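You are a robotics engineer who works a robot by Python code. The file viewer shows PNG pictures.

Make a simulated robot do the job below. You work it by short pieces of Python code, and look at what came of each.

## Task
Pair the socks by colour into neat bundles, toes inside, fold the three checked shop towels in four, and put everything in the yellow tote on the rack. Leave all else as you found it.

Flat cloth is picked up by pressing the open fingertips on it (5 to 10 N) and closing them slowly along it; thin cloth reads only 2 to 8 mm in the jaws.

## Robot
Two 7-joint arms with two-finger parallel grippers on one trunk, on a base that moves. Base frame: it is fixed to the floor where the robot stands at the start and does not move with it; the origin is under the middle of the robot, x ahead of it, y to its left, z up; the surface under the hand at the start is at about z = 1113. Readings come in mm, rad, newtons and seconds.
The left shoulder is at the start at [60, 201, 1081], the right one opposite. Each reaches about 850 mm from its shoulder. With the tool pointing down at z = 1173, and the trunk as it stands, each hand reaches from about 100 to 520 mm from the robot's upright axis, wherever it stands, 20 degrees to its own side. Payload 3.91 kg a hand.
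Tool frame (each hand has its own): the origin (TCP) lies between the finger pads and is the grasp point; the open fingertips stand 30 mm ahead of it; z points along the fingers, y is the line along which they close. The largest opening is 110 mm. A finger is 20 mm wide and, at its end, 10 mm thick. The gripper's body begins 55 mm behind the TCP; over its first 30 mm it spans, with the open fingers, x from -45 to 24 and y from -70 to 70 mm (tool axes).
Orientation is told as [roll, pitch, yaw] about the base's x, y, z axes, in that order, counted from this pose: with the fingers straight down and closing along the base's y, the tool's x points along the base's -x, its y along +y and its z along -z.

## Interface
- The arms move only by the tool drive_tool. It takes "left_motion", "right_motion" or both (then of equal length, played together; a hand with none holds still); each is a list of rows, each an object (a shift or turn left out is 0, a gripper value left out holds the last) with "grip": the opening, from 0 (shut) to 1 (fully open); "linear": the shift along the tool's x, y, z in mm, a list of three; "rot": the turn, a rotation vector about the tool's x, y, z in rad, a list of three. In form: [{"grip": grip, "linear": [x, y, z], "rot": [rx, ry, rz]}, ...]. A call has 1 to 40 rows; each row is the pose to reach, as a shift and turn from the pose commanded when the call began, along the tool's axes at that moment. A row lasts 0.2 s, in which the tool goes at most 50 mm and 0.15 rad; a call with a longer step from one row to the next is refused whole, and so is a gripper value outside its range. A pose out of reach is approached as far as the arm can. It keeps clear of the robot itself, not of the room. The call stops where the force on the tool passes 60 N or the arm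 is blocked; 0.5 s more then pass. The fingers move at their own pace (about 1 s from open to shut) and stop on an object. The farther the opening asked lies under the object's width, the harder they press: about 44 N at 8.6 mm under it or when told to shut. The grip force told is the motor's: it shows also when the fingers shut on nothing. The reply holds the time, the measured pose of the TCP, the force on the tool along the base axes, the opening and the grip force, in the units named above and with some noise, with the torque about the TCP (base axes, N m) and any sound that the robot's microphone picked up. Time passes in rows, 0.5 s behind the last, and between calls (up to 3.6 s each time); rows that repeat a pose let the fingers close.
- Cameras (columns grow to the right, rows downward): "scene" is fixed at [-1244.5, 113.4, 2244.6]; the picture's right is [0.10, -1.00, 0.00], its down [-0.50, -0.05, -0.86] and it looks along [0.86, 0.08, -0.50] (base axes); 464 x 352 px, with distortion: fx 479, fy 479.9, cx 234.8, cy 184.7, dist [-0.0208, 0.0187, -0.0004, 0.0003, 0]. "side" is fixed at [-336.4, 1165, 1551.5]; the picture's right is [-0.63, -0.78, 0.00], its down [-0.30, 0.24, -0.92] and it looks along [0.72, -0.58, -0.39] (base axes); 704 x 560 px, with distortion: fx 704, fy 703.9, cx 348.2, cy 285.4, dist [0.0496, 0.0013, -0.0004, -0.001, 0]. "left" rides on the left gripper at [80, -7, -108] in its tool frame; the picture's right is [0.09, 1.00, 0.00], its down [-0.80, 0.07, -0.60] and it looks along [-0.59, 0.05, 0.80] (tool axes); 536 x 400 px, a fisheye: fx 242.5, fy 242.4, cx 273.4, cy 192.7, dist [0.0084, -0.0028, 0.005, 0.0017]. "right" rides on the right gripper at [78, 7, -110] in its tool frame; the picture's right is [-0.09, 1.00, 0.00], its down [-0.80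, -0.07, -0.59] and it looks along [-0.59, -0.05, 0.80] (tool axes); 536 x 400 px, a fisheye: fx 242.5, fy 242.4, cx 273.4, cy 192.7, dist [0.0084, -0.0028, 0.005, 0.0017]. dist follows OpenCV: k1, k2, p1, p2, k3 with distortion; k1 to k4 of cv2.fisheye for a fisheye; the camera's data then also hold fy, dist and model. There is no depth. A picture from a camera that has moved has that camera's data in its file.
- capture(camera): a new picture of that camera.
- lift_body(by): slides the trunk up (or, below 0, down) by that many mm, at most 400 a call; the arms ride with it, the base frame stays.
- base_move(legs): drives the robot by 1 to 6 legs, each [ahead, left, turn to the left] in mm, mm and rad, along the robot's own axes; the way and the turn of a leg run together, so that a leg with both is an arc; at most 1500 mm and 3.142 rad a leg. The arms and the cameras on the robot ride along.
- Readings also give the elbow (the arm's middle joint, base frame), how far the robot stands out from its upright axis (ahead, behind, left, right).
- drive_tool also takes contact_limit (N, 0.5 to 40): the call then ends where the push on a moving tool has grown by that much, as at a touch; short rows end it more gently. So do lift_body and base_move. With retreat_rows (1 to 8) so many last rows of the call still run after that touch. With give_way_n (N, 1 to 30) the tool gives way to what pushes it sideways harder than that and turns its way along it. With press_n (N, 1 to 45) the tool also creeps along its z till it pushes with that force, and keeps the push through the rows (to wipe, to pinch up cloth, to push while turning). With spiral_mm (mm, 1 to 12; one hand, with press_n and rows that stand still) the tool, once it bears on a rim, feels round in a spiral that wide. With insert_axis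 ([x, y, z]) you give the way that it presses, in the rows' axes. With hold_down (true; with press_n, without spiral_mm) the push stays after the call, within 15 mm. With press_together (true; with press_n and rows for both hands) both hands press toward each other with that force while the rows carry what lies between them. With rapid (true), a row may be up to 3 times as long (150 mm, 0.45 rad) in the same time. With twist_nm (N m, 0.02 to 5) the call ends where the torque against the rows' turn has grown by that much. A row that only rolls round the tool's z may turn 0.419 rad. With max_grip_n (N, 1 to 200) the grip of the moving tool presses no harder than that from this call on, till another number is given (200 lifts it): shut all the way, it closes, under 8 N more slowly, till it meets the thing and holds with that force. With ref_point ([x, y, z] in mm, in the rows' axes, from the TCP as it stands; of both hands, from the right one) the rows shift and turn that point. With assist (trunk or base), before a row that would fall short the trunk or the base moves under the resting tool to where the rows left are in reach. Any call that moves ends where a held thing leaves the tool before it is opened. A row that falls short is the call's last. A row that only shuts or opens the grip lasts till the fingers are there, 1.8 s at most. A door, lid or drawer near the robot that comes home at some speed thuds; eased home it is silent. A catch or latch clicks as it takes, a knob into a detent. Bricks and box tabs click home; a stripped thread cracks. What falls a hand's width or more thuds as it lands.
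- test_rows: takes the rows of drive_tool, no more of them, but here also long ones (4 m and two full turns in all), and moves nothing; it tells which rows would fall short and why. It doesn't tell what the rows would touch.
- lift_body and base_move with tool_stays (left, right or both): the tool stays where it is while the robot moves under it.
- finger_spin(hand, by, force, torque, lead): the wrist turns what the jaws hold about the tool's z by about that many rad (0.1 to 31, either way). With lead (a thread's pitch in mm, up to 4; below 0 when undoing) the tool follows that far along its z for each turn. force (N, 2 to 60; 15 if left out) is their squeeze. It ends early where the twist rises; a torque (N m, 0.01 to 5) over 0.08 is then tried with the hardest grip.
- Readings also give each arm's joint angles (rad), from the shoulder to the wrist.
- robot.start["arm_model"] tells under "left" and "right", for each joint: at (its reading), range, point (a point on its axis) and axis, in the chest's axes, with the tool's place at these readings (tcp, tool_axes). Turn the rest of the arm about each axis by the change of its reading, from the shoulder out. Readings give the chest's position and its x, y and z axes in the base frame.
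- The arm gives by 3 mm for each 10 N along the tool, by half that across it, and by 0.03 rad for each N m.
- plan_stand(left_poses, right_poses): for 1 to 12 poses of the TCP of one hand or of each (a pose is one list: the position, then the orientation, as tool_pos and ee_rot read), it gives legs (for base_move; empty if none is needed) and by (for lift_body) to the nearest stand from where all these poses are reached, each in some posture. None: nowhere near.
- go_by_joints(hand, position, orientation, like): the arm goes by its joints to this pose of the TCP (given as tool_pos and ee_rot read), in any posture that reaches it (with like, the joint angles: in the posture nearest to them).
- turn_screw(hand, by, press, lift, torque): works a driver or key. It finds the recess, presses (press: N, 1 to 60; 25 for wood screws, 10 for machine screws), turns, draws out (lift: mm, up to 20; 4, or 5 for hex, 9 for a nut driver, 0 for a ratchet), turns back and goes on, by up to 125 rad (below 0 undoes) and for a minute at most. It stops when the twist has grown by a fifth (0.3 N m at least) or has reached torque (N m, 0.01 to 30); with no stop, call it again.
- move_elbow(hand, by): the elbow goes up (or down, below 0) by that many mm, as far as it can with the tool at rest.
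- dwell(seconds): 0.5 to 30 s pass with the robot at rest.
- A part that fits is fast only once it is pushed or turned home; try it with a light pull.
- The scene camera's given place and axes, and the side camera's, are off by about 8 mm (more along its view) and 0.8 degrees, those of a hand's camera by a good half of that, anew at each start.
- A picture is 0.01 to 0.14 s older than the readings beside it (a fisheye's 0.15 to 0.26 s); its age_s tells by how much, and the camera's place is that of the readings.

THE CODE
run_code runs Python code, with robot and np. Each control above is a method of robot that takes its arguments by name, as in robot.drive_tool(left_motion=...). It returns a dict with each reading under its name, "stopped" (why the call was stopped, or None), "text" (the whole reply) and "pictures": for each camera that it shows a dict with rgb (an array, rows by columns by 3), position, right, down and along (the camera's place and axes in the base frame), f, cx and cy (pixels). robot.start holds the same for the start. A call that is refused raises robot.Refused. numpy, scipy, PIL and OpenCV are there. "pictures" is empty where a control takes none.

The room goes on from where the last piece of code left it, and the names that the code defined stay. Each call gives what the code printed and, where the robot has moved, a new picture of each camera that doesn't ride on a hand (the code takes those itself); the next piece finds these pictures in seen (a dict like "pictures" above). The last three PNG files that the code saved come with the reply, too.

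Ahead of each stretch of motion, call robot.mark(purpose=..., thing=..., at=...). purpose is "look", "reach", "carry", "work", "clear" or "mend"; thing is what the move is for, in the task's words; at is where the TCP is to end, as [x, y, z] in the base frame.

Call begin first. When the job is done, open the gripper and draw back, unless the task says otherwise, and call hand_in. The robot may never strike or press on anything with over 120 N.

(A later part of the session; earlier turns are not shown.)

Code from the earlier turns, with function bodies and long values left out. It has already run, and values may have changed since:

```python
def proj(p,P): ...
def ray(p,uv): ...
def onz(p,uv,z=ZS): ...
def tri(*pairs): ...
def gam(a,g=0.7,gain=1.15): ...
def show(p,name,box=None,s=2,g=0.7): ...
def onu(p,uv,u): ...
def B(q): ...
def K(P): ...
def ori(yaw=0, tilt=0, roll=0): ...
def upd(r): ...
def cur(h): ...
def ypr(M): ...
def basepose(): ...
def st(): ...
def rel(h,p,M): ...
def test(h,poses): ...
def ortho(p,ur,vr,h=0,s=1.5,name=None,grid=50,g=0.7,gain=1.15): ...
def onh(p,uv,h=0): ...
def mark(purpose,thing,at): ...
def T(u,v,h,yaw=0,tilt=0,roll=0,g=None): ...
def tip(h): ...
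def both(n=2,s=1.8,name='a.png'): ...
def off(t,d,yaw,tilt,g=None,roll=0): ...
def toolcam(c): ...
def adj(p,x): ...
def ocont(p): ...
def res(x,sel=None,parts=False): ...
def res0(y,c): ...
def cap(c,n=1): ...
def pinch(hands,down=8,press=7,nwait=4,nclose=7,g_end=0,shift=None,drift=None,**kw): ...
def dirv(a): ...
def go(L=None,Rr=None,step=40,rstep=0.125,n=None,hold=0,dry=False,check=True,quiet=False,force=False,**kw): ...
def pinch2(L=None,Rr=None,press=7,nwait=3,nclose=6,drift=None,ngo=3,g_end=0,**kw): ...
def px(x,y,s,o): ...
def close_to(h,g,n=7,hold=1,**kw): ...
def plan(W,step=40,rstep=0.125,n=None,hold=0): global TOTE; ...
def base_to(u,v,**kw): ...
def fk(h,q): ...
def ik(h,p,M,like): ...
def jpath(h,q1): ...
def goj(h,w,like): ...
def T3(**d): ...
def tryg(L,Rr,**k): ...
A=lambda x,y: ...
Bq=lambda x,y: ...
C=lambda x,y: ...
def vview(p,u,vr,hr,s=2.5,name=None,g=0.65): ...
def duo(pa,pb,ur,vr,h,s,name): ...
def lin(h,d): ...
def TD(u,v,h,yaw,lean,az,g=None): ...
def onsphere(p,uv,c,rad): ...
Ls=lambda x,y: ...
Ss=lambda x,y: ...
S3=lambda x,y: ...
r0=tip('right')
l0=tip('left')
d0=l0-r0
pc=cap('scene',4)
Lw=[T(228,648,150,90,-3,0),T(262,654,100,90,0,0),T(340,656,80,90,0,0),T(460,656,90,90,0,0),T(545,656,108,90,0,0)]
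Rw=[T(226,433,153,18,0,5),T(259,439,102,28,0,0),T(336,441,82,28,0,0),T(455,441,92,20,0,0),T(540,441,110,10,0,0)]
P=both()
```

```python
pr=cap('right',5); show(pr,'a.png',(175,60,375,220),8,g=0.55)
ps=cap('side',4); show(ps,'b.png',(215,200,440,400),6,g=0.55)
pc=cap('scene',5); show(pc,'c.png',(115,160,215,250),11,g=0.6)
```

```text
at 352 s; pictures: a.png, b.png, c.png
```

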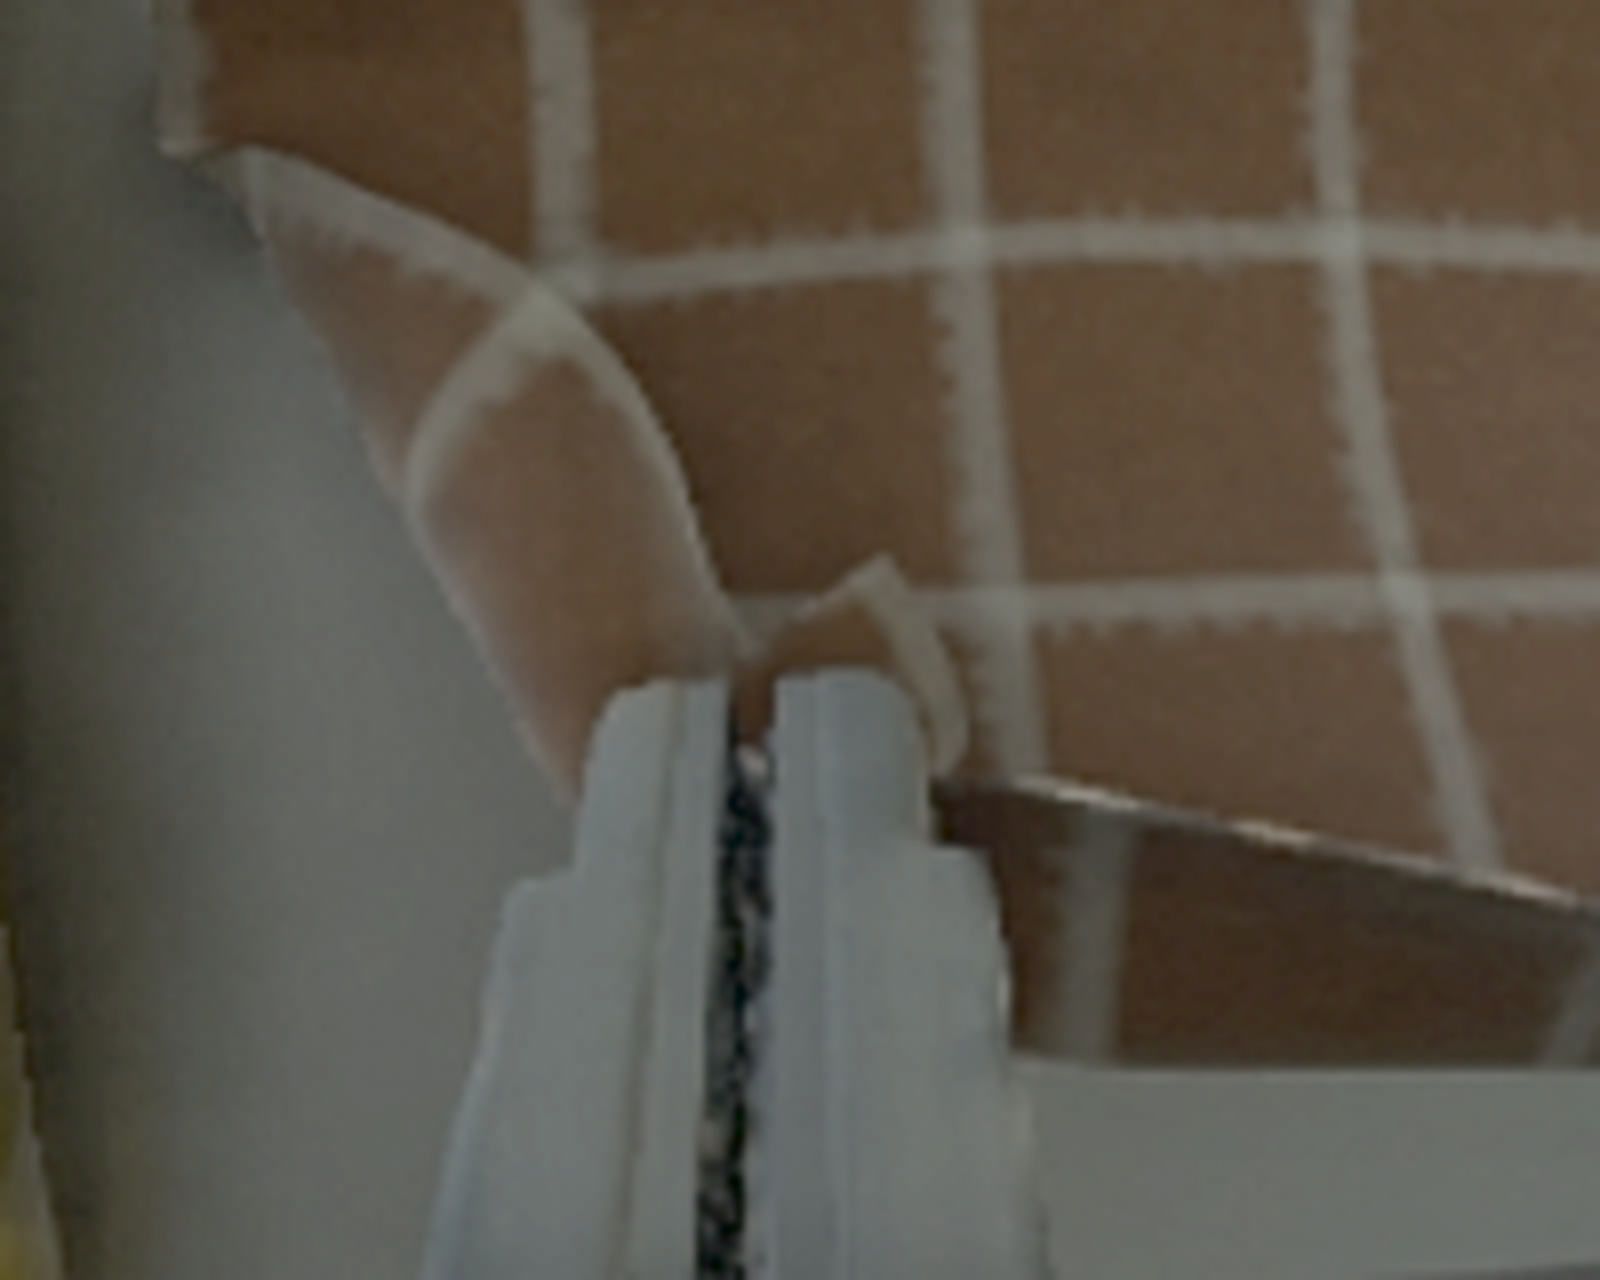

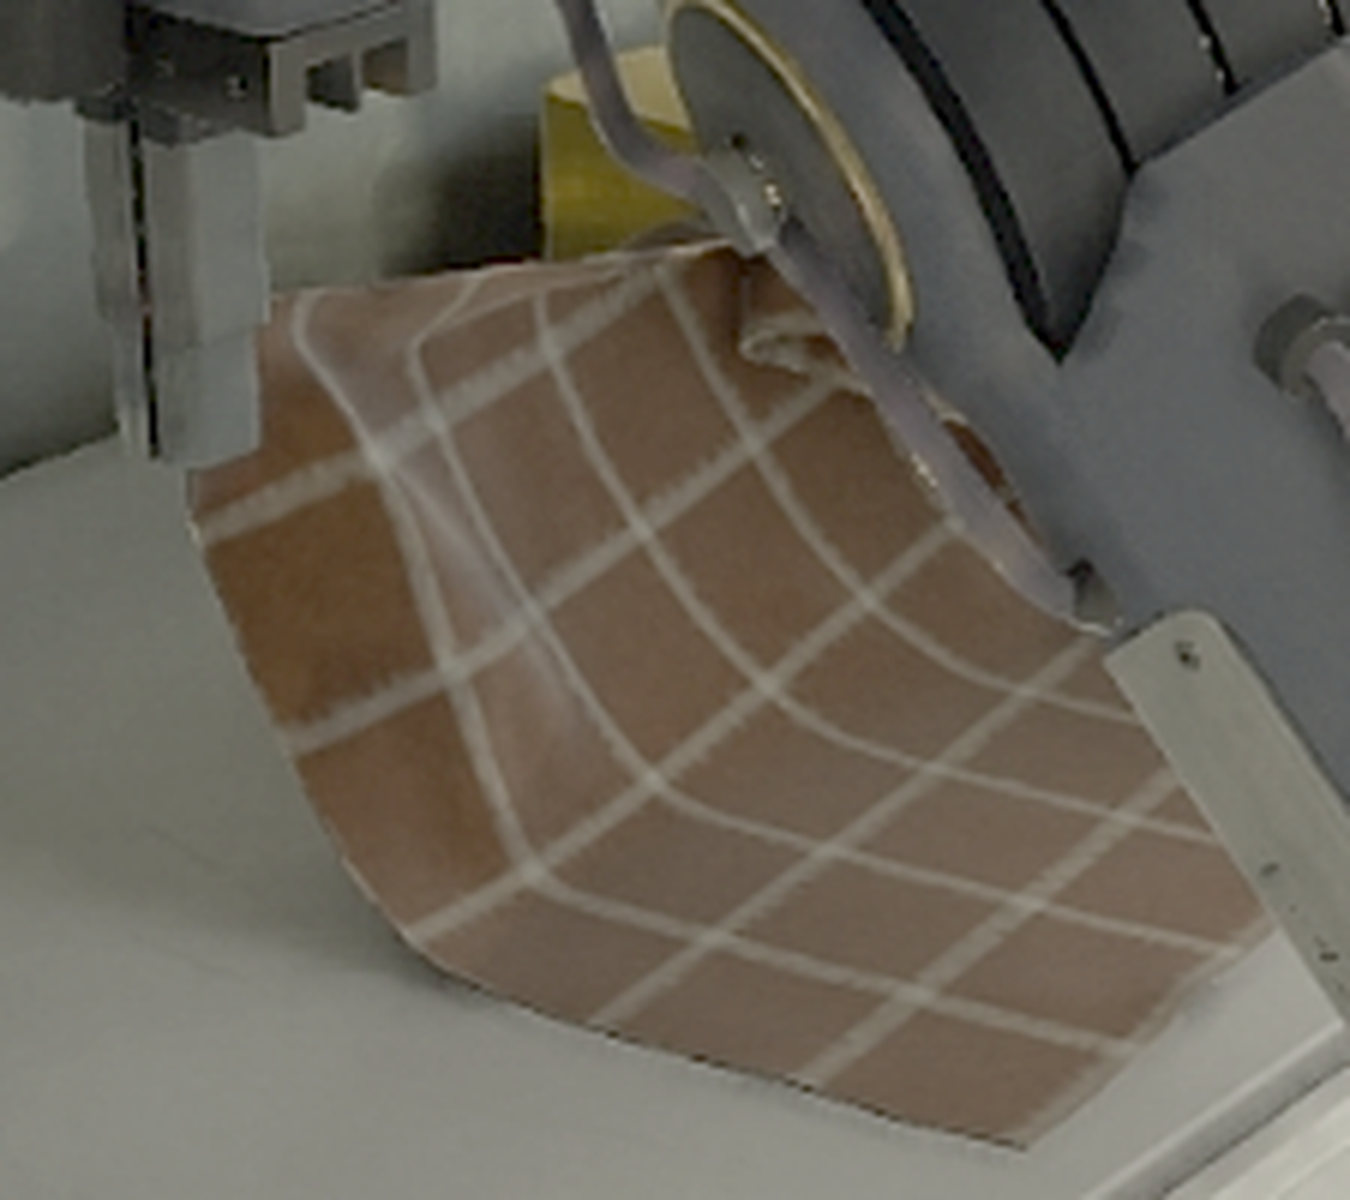

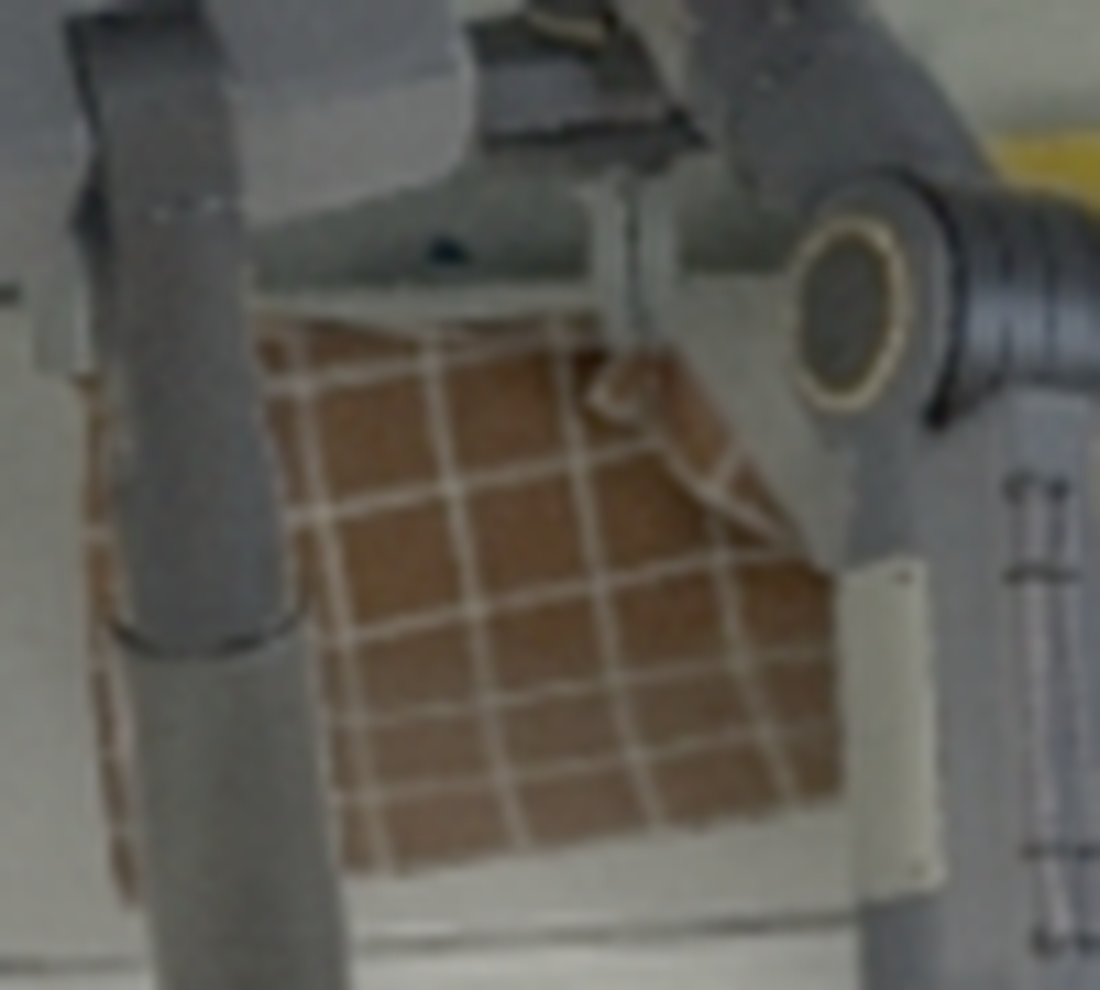

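```python
Lw=[T(502,644,113,93,0,-8),T(454,637,106,96,0,-20),T(410,630,76,98,0,-33),T(383,626,48,98.5,0,-40),T(372,624,32,98.5,0,-40)]
Rw=[T(517,431,127,9,-3,0),T(468,422,123,8.5,-10,0),T(423,415,93,8.5,-17,0),T(396,411,60,8.5,-22,0),T(386,409,38,8.5,-22,0)]
print(tryg(Lw,Rw))
mark('work','brown checked towel',(375,515,60))
r=go(Lw,Rw,step=26)
P=both()
duo(P['left'],P['right'],(300,580),(300,680),3,2.5,'b.png')
pc=cap('scene',5); show(pc,'c.png',(115,180,215,255),12,g=0.6)
```

```text
OK
left tcp [351.4 621.   55.4] ytr [ 98.2  -0.  -39.9] gap 2.1 gf 24.3 F [-0.2 -0.2 -0.9] elbow [ 30. 806. 355.] q [-1.53  0.12 -0.82  2.2  -1.    0.83  3.01]
right tcp [396.1 411.6  66.2] ytr [  8.2 -22.2  -0. ] gap 2.1 gf 27.4 F [-0.4 -0.2  0.8] elbow [202. 274. 311.] q [-0.28  0.57  0.14  1.34 -0.27  1.76  0.36]
base [-3.56560e+01  5.28488e+02 -2.00000e-03] t 355.6 trunk [-583.0, 7.0] stopped None
at 356 s; pictures: scene, side, a.png, b.png, c.png
```

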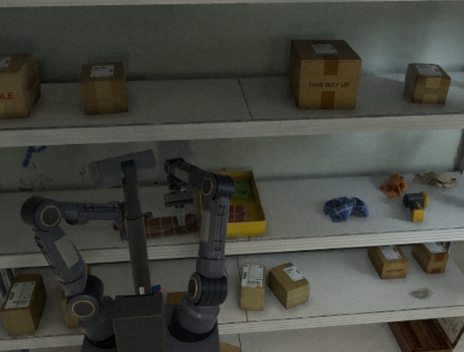

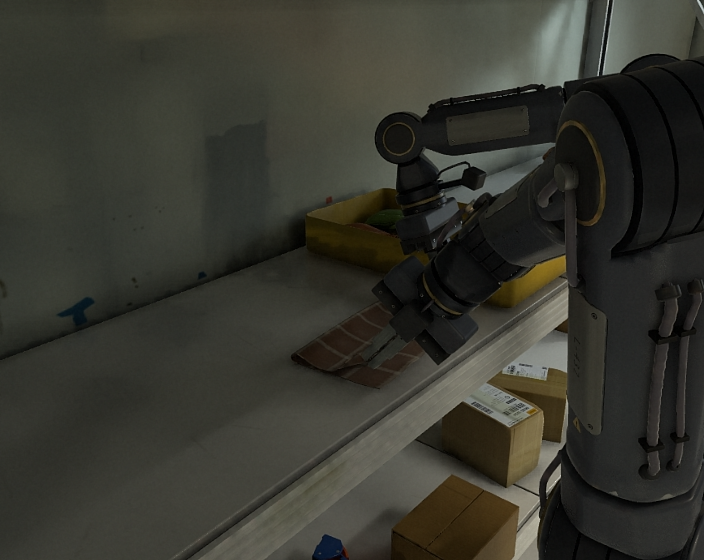

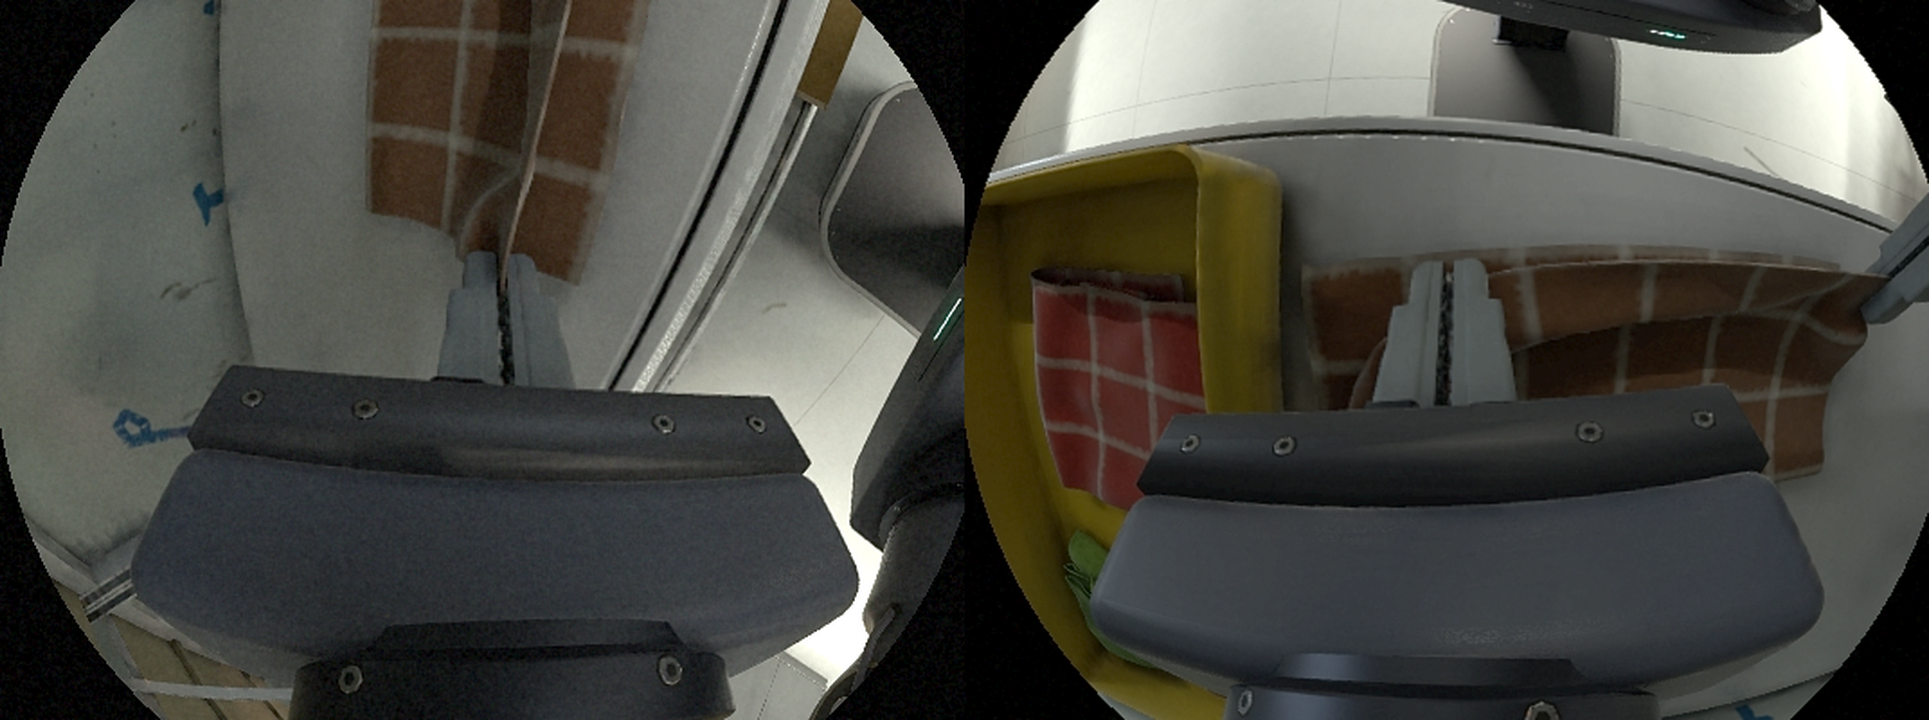

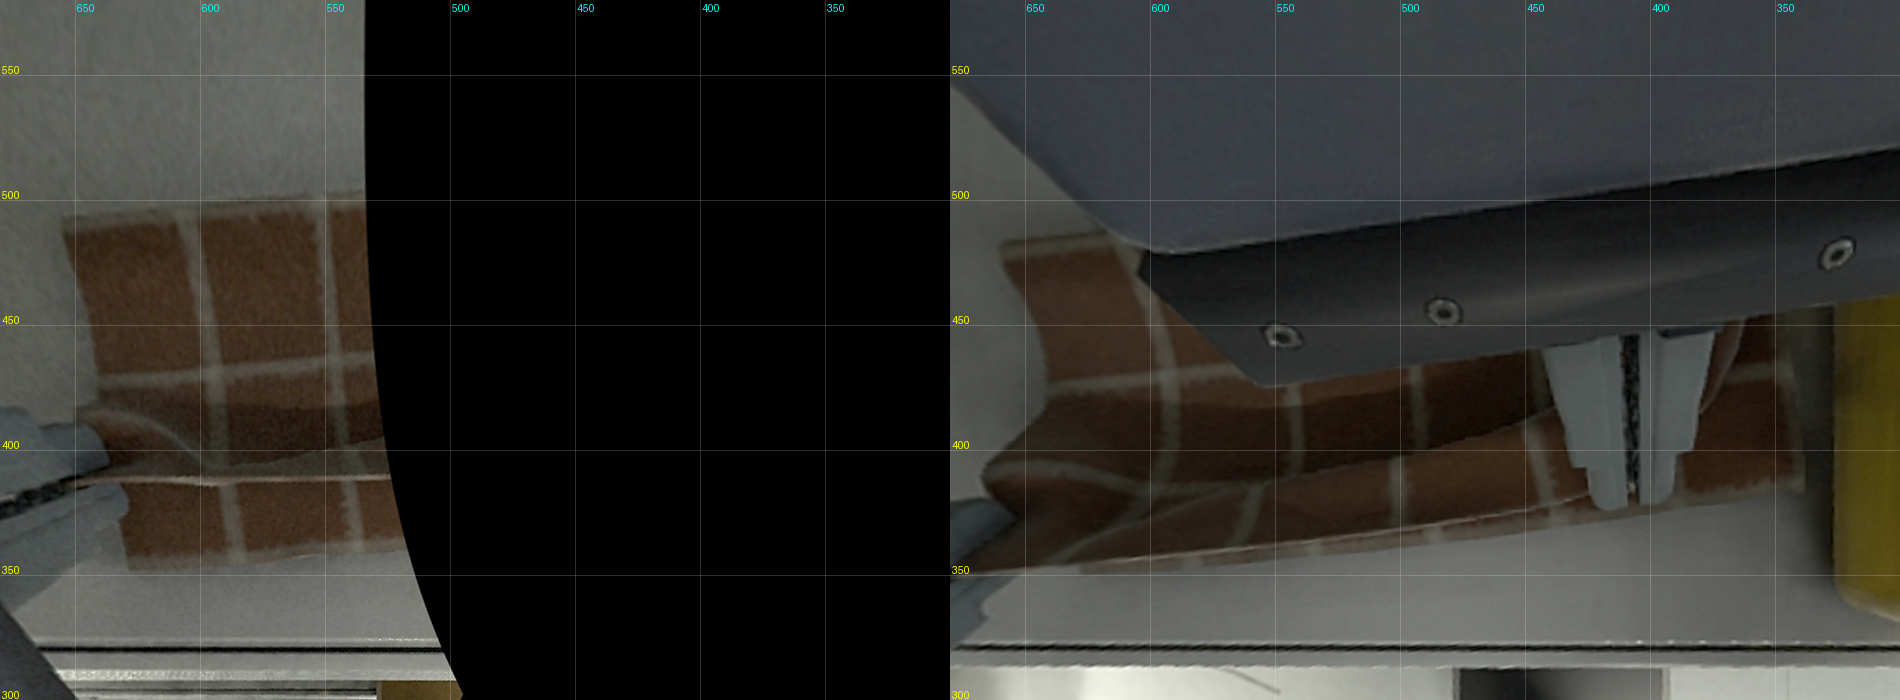

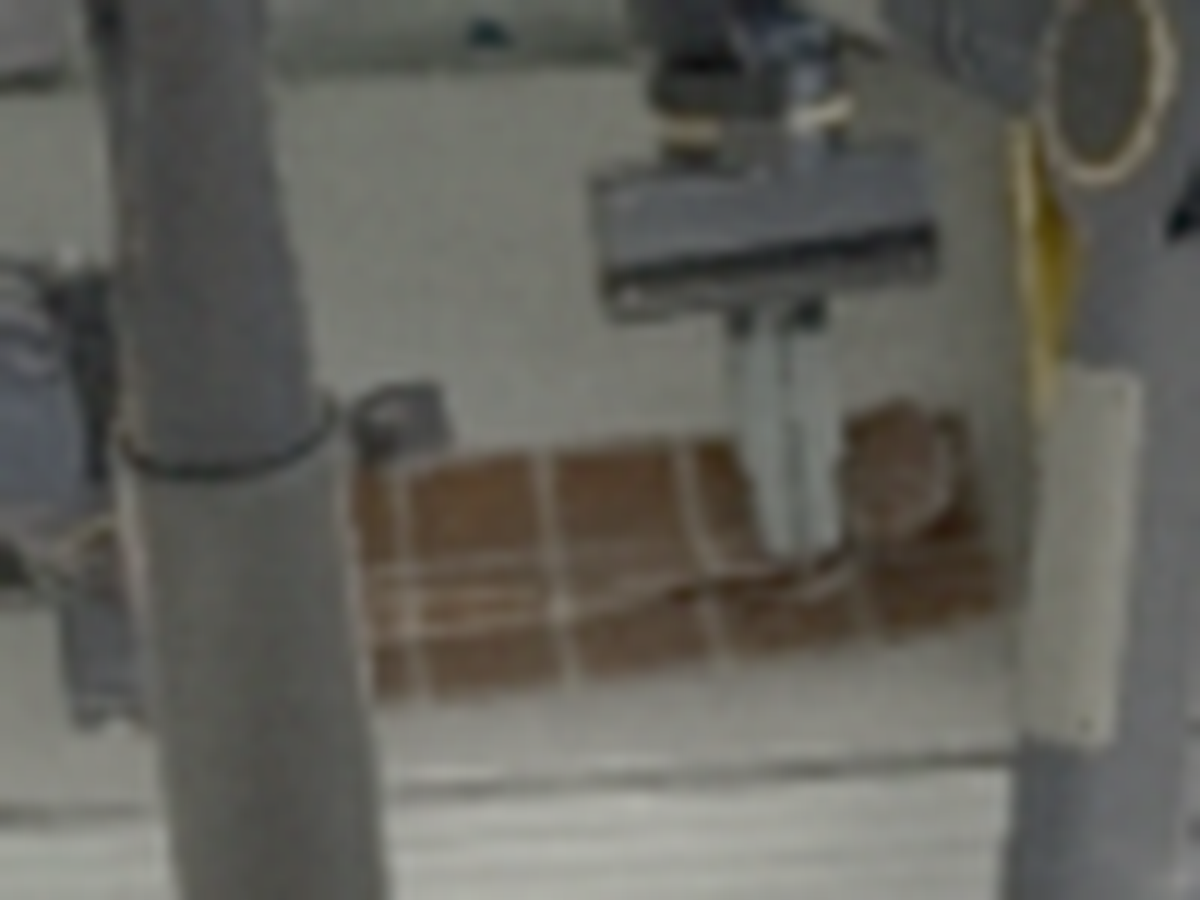

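```python
Lw=[T(408,629,88,96,-10,-30),T(468,639,121,93,-22,-18),T(515,646,108,92,-25,-10)]
Rw=[T(424,415,92,8.5,-20,-12),T(488,425,116,8.5,-16,-26),T(535,432,103,8.5,-12,-32)]
print(tryg(Lw,Rw))
mark('mend','brown checked towel',(525,540,135))
r=go(Lw,Rw,step=26)
P=both()
pc=cap('scene',5); show(pc,'c.png',(115,160,215,250),11,g=0.6)
pr=cap('right',3); show(pr,'b.png',(150,40,400,220),6,g=0.55)
```

```text
right hand would fall short: row 6, 7, 8, 9 (row 6: joint 6 at its end (1 is at the shoulder); short by 6.0 mm and 0.017 rad; no c
NOT RUN: right hand would fall short: row 7, 8, 9, 10, 11 (row 7: joint 6 at its end (1 is at the shoulder); short by 4.0 mm and 0.017 rad; no clear posture reaches the last pose from here; it does with the base 100.0 mm ahead and 0.0 to the left; it does with the tool turned by [0.105, -0.192, 0.14] rad about the base axes; with assist the robot looks for a place from which the rows are in reach)
Traceback (most recent call last):
  File "code137", line 5, in <module>
    r=go(Lw,Rw,step=26)
  File "code20", line 57, in go
    if 'every row is in reach' not in t or 'short' in t: print('NOT RUN:',t); raise RuntimeError('reach')
                                                                              ^^^^^^^^^^^^^^^^^^^^^^^^^^^
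RuntimeError: reach
at 356 s; pictures: scene, side
```

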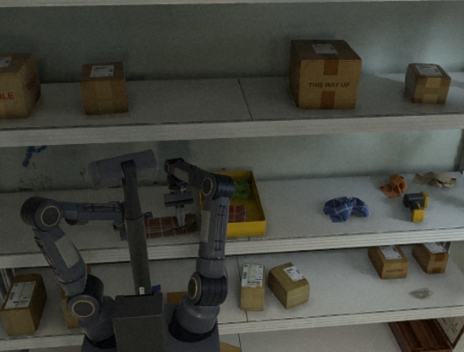

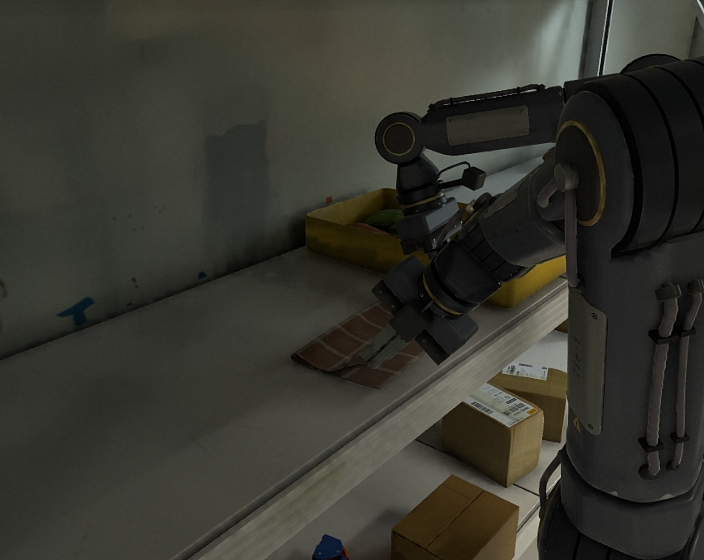

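```python
for t1,t2,t3,ro in((-12,-4,0,-32),(-10,0,5,-32),(-8,4,10,-35)):
    Rw=[T(424,415,92,8.5,t1,ro*0.4),T(488,425,116,8.5,t2,ro*0.8),T(535,432,103,8.5,t3,ro)]
    print(t3,tryg(Lw,Rw))
```

```text
0 OK
5 OK
10 OK
at 356 s; pictures: scene, side
```

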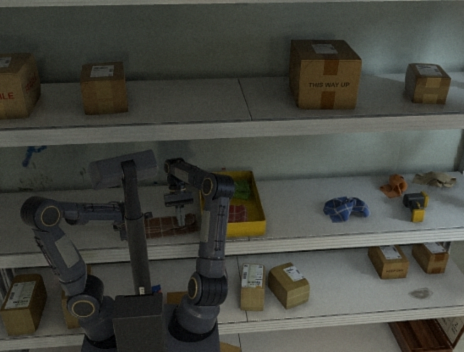

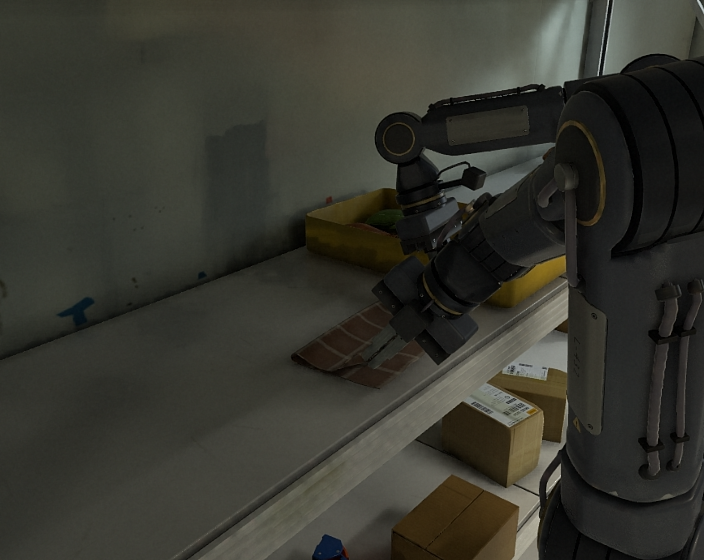

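```python
Lw=[T(408,627,88,96,-10,-30),T(468,634,121,93,-22,-18),T(515,640,108,92,-25,-10)]
Rw=[T(424,417,92,8.5,-12,-13),T(488,429,116,8.5,-4,-26),T(535,437,103,8.5,0,-32)]
r=go(Lw,Rw,step=26)
P=both()
pc=cap('scene',5); show(pc,'c.png',(115,160,215,250),11,g=0.6)
pr=cap('right',3); show(pr,'b.png',(150,40,400,220),6,g=0.55)
```

```text
left tcp [510.3 652.7 136.1] ytr [ 92.3 -25.1 -10.1] gap 1.8 gf 24.4 F [ 0.2 -2.7 -0.8] elbow [156. 738. 339.] q [-0.66  0.5  -0.72  1.24  0.41  1.32  1.58]
right tcp [532.1 454.4 130.4] ytr [  8.6   0.1 -31.6] gap 2.1 gf 27.7 F [-0.8  2.3  1.1] elbow [252. 392. 269.] q [-0.58  0.92  0.01  0.73 -0.83  1.89  0.3 ]
base [-3.56560e+01  5.28488e+02 -2.00000e-03] t 358.3 trunk [-583.0, 7.0] stopped None
at 359 s; pictures: scene, side, a.png, c.png, b.png
```

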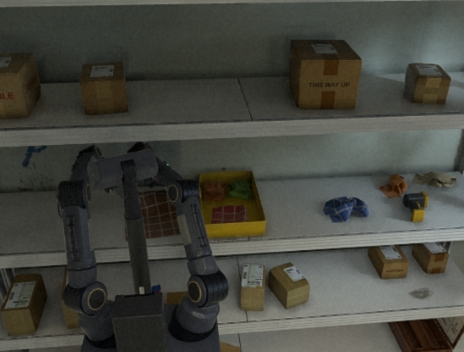

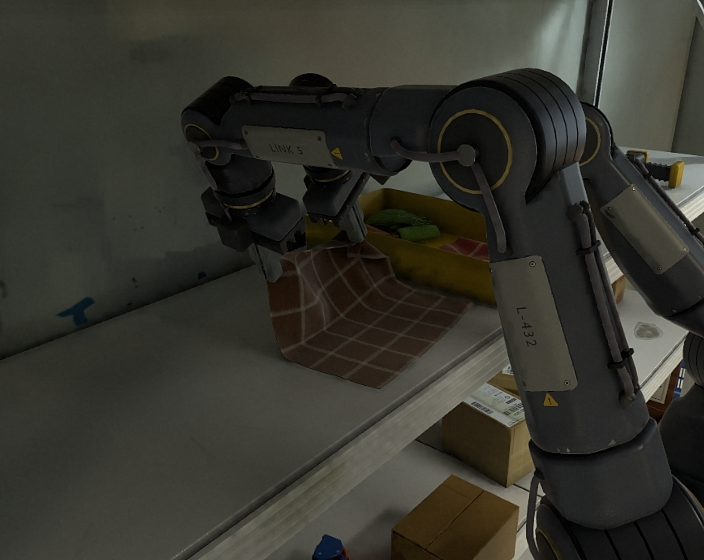

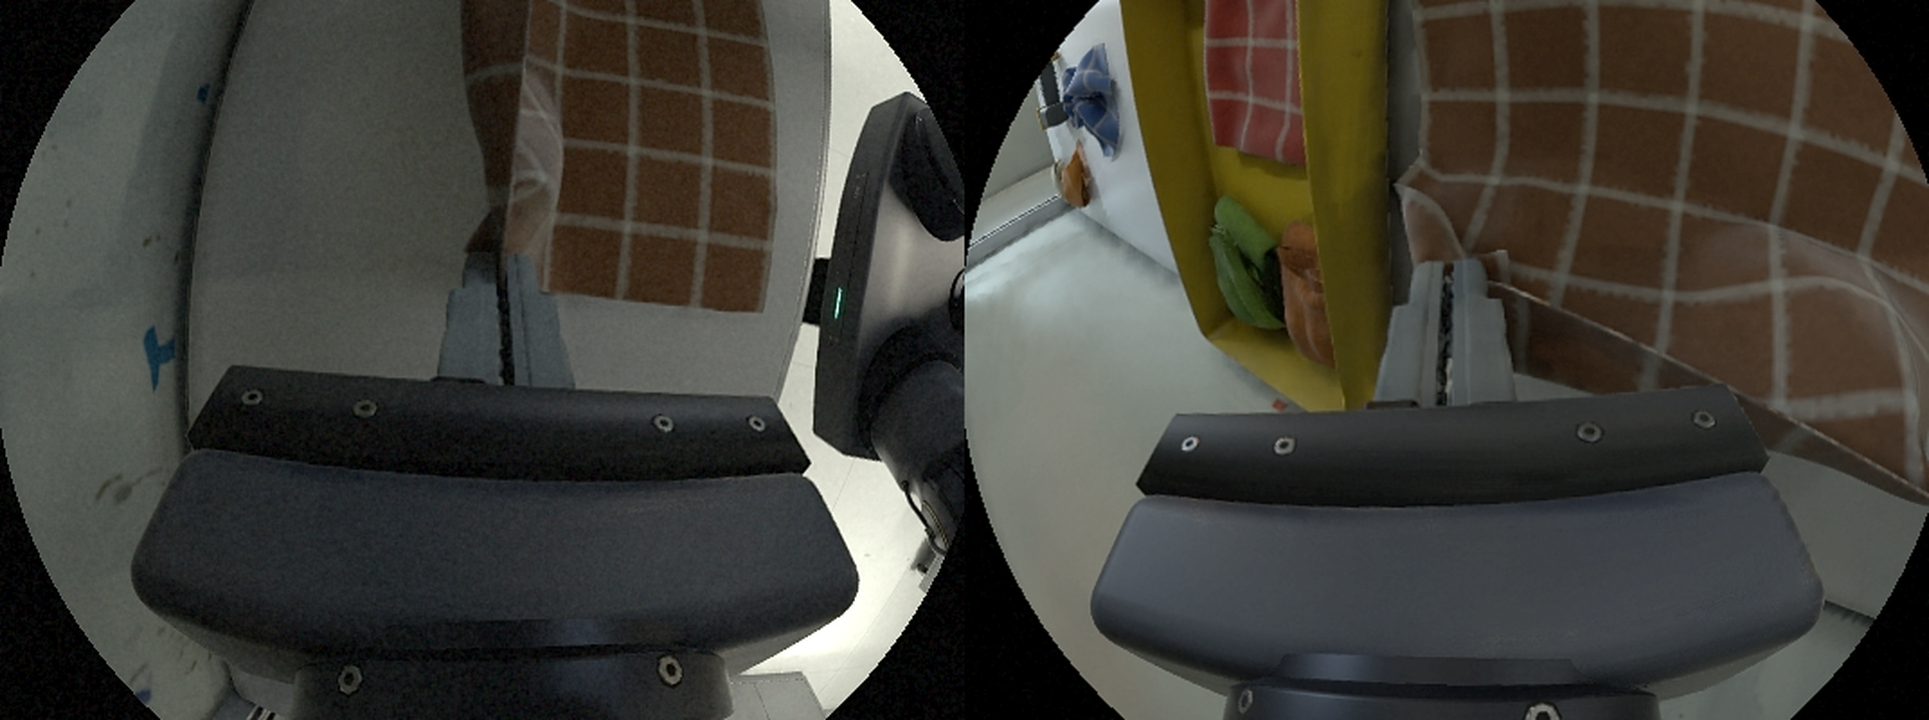

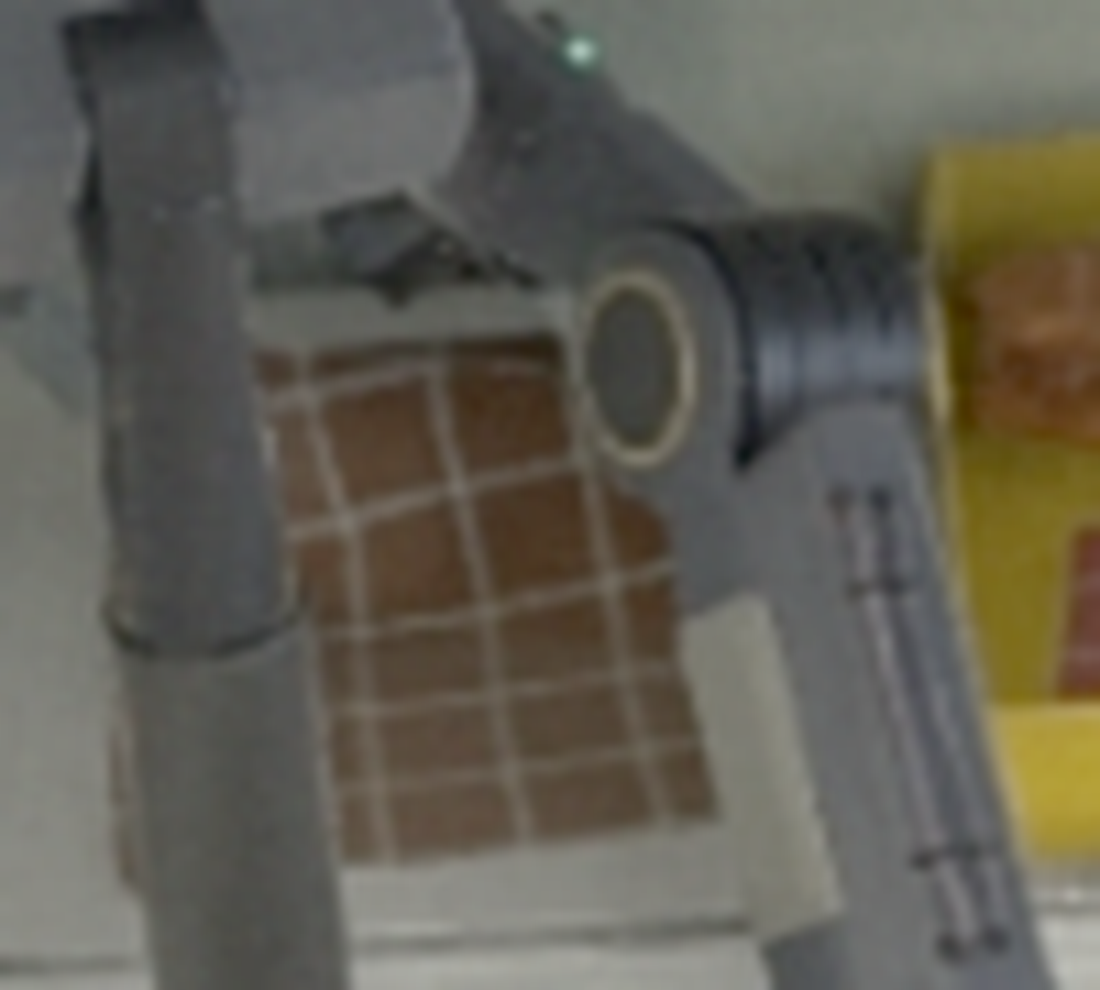

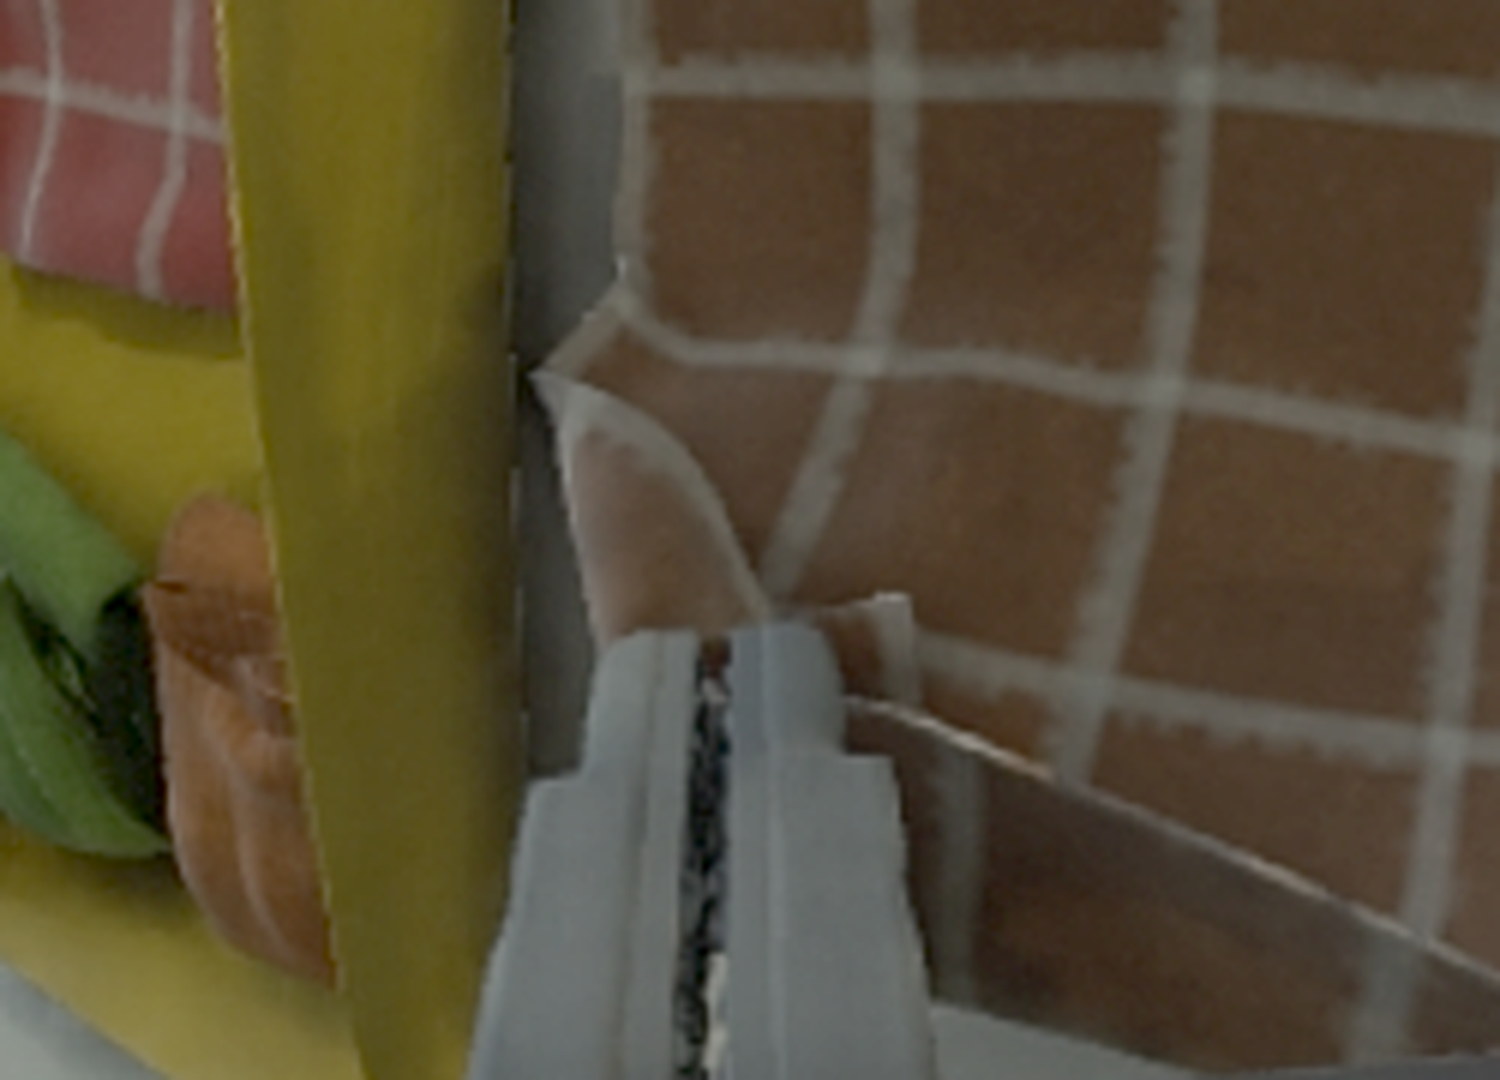

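```python
ps=cap('side',6); show(ps,'a.png',(290,205,430,315),11,g=0.5)
pl=cap('left',3); duo(pl,pr,(300,600),(300,680),1,2.5,'b.png')
```

```text
at 359 s; pictures: a.png, b.png
```

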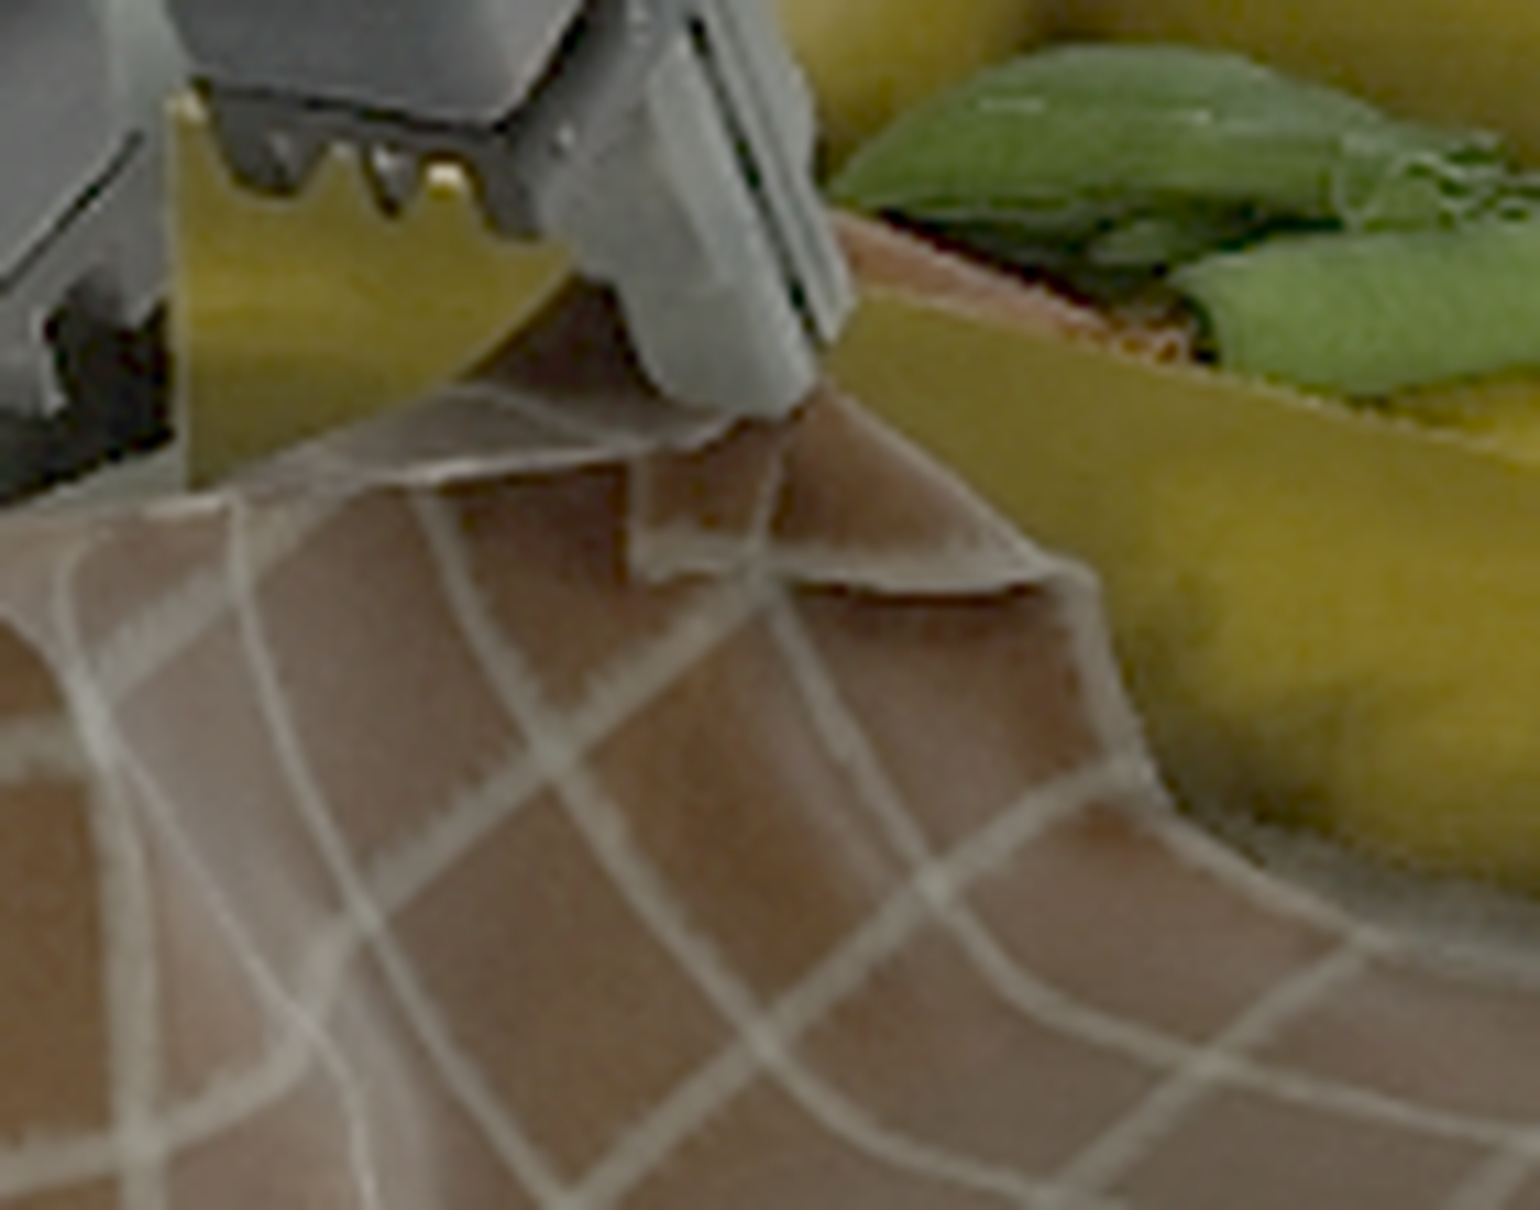

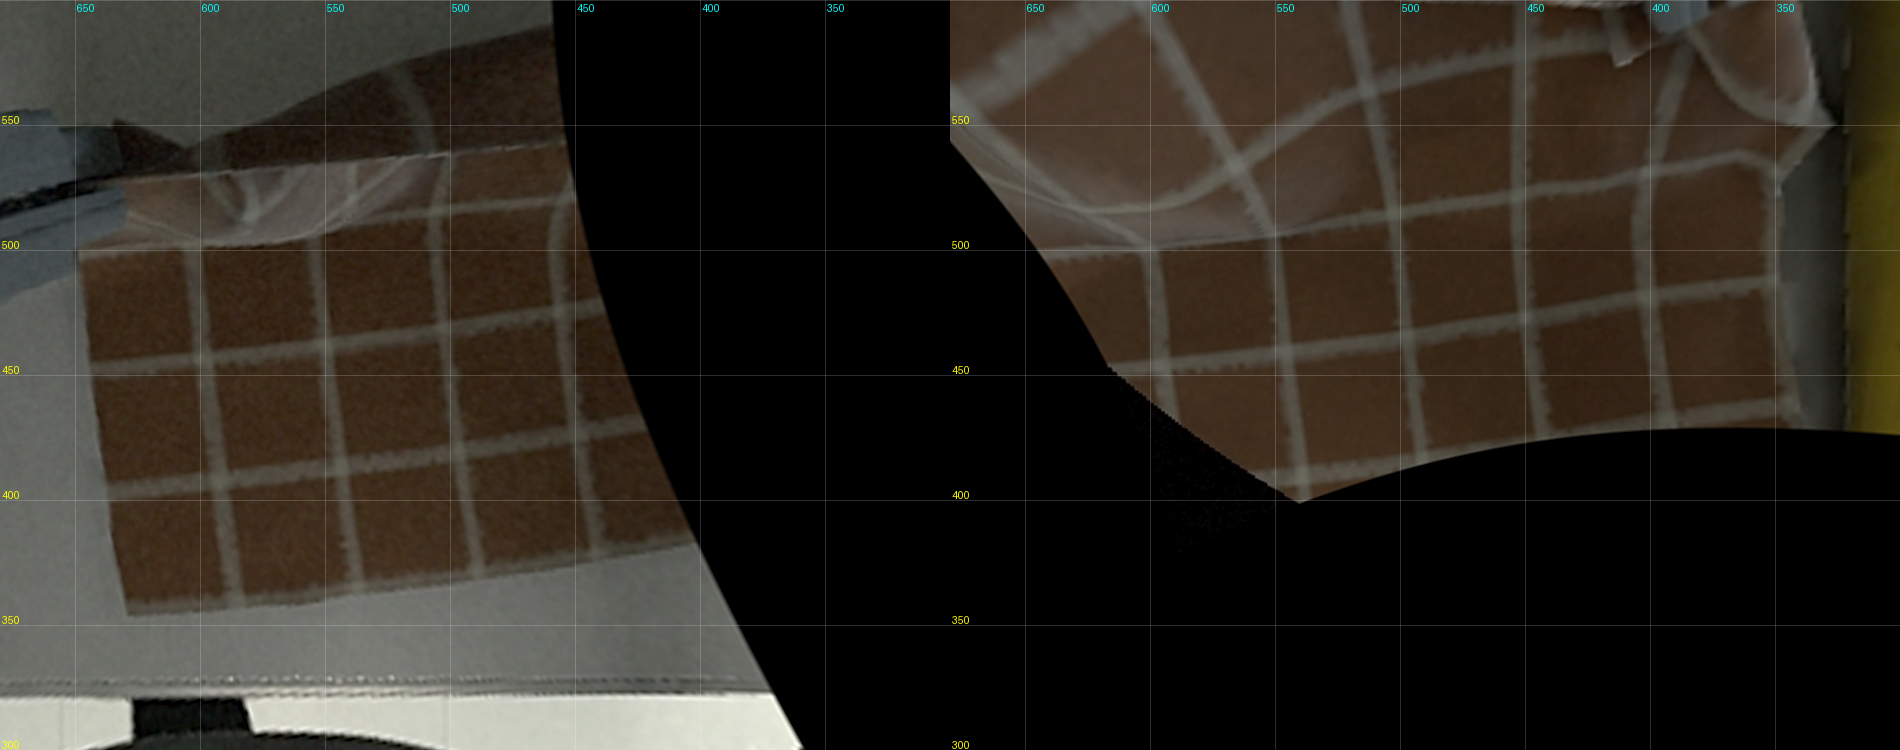

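```python
o=T3(K2=[(pr,px(905,595,6,(150,40))),(ps,px(645,582,11,(290,205)))]); print(o['K2']-tip('right'))
Lw=[T(480,622,92,94,-18,-18),T(440,611,72,96,-10,-28),T(405,609,48,97,-4,-36),T(384,617,28,97,0,-38),T(377,621,20,97,0,-38)]
Rw=[T(498,416,92,8,-4,-32),T(457,403,78,8,-9,-32),T(420,399,56,8,-14,-32),T(397,407,34,8,-16,-30),T(388,412,25,8,-16,-26)]
print(tryg(Lw,Rw))
```

```text
K2 [539. 447.  72.] [6.6 6.6]
[  4.77060083   7.80448053 -33.1850311 ]
OK
at 359 s; pictures: scene, side
```

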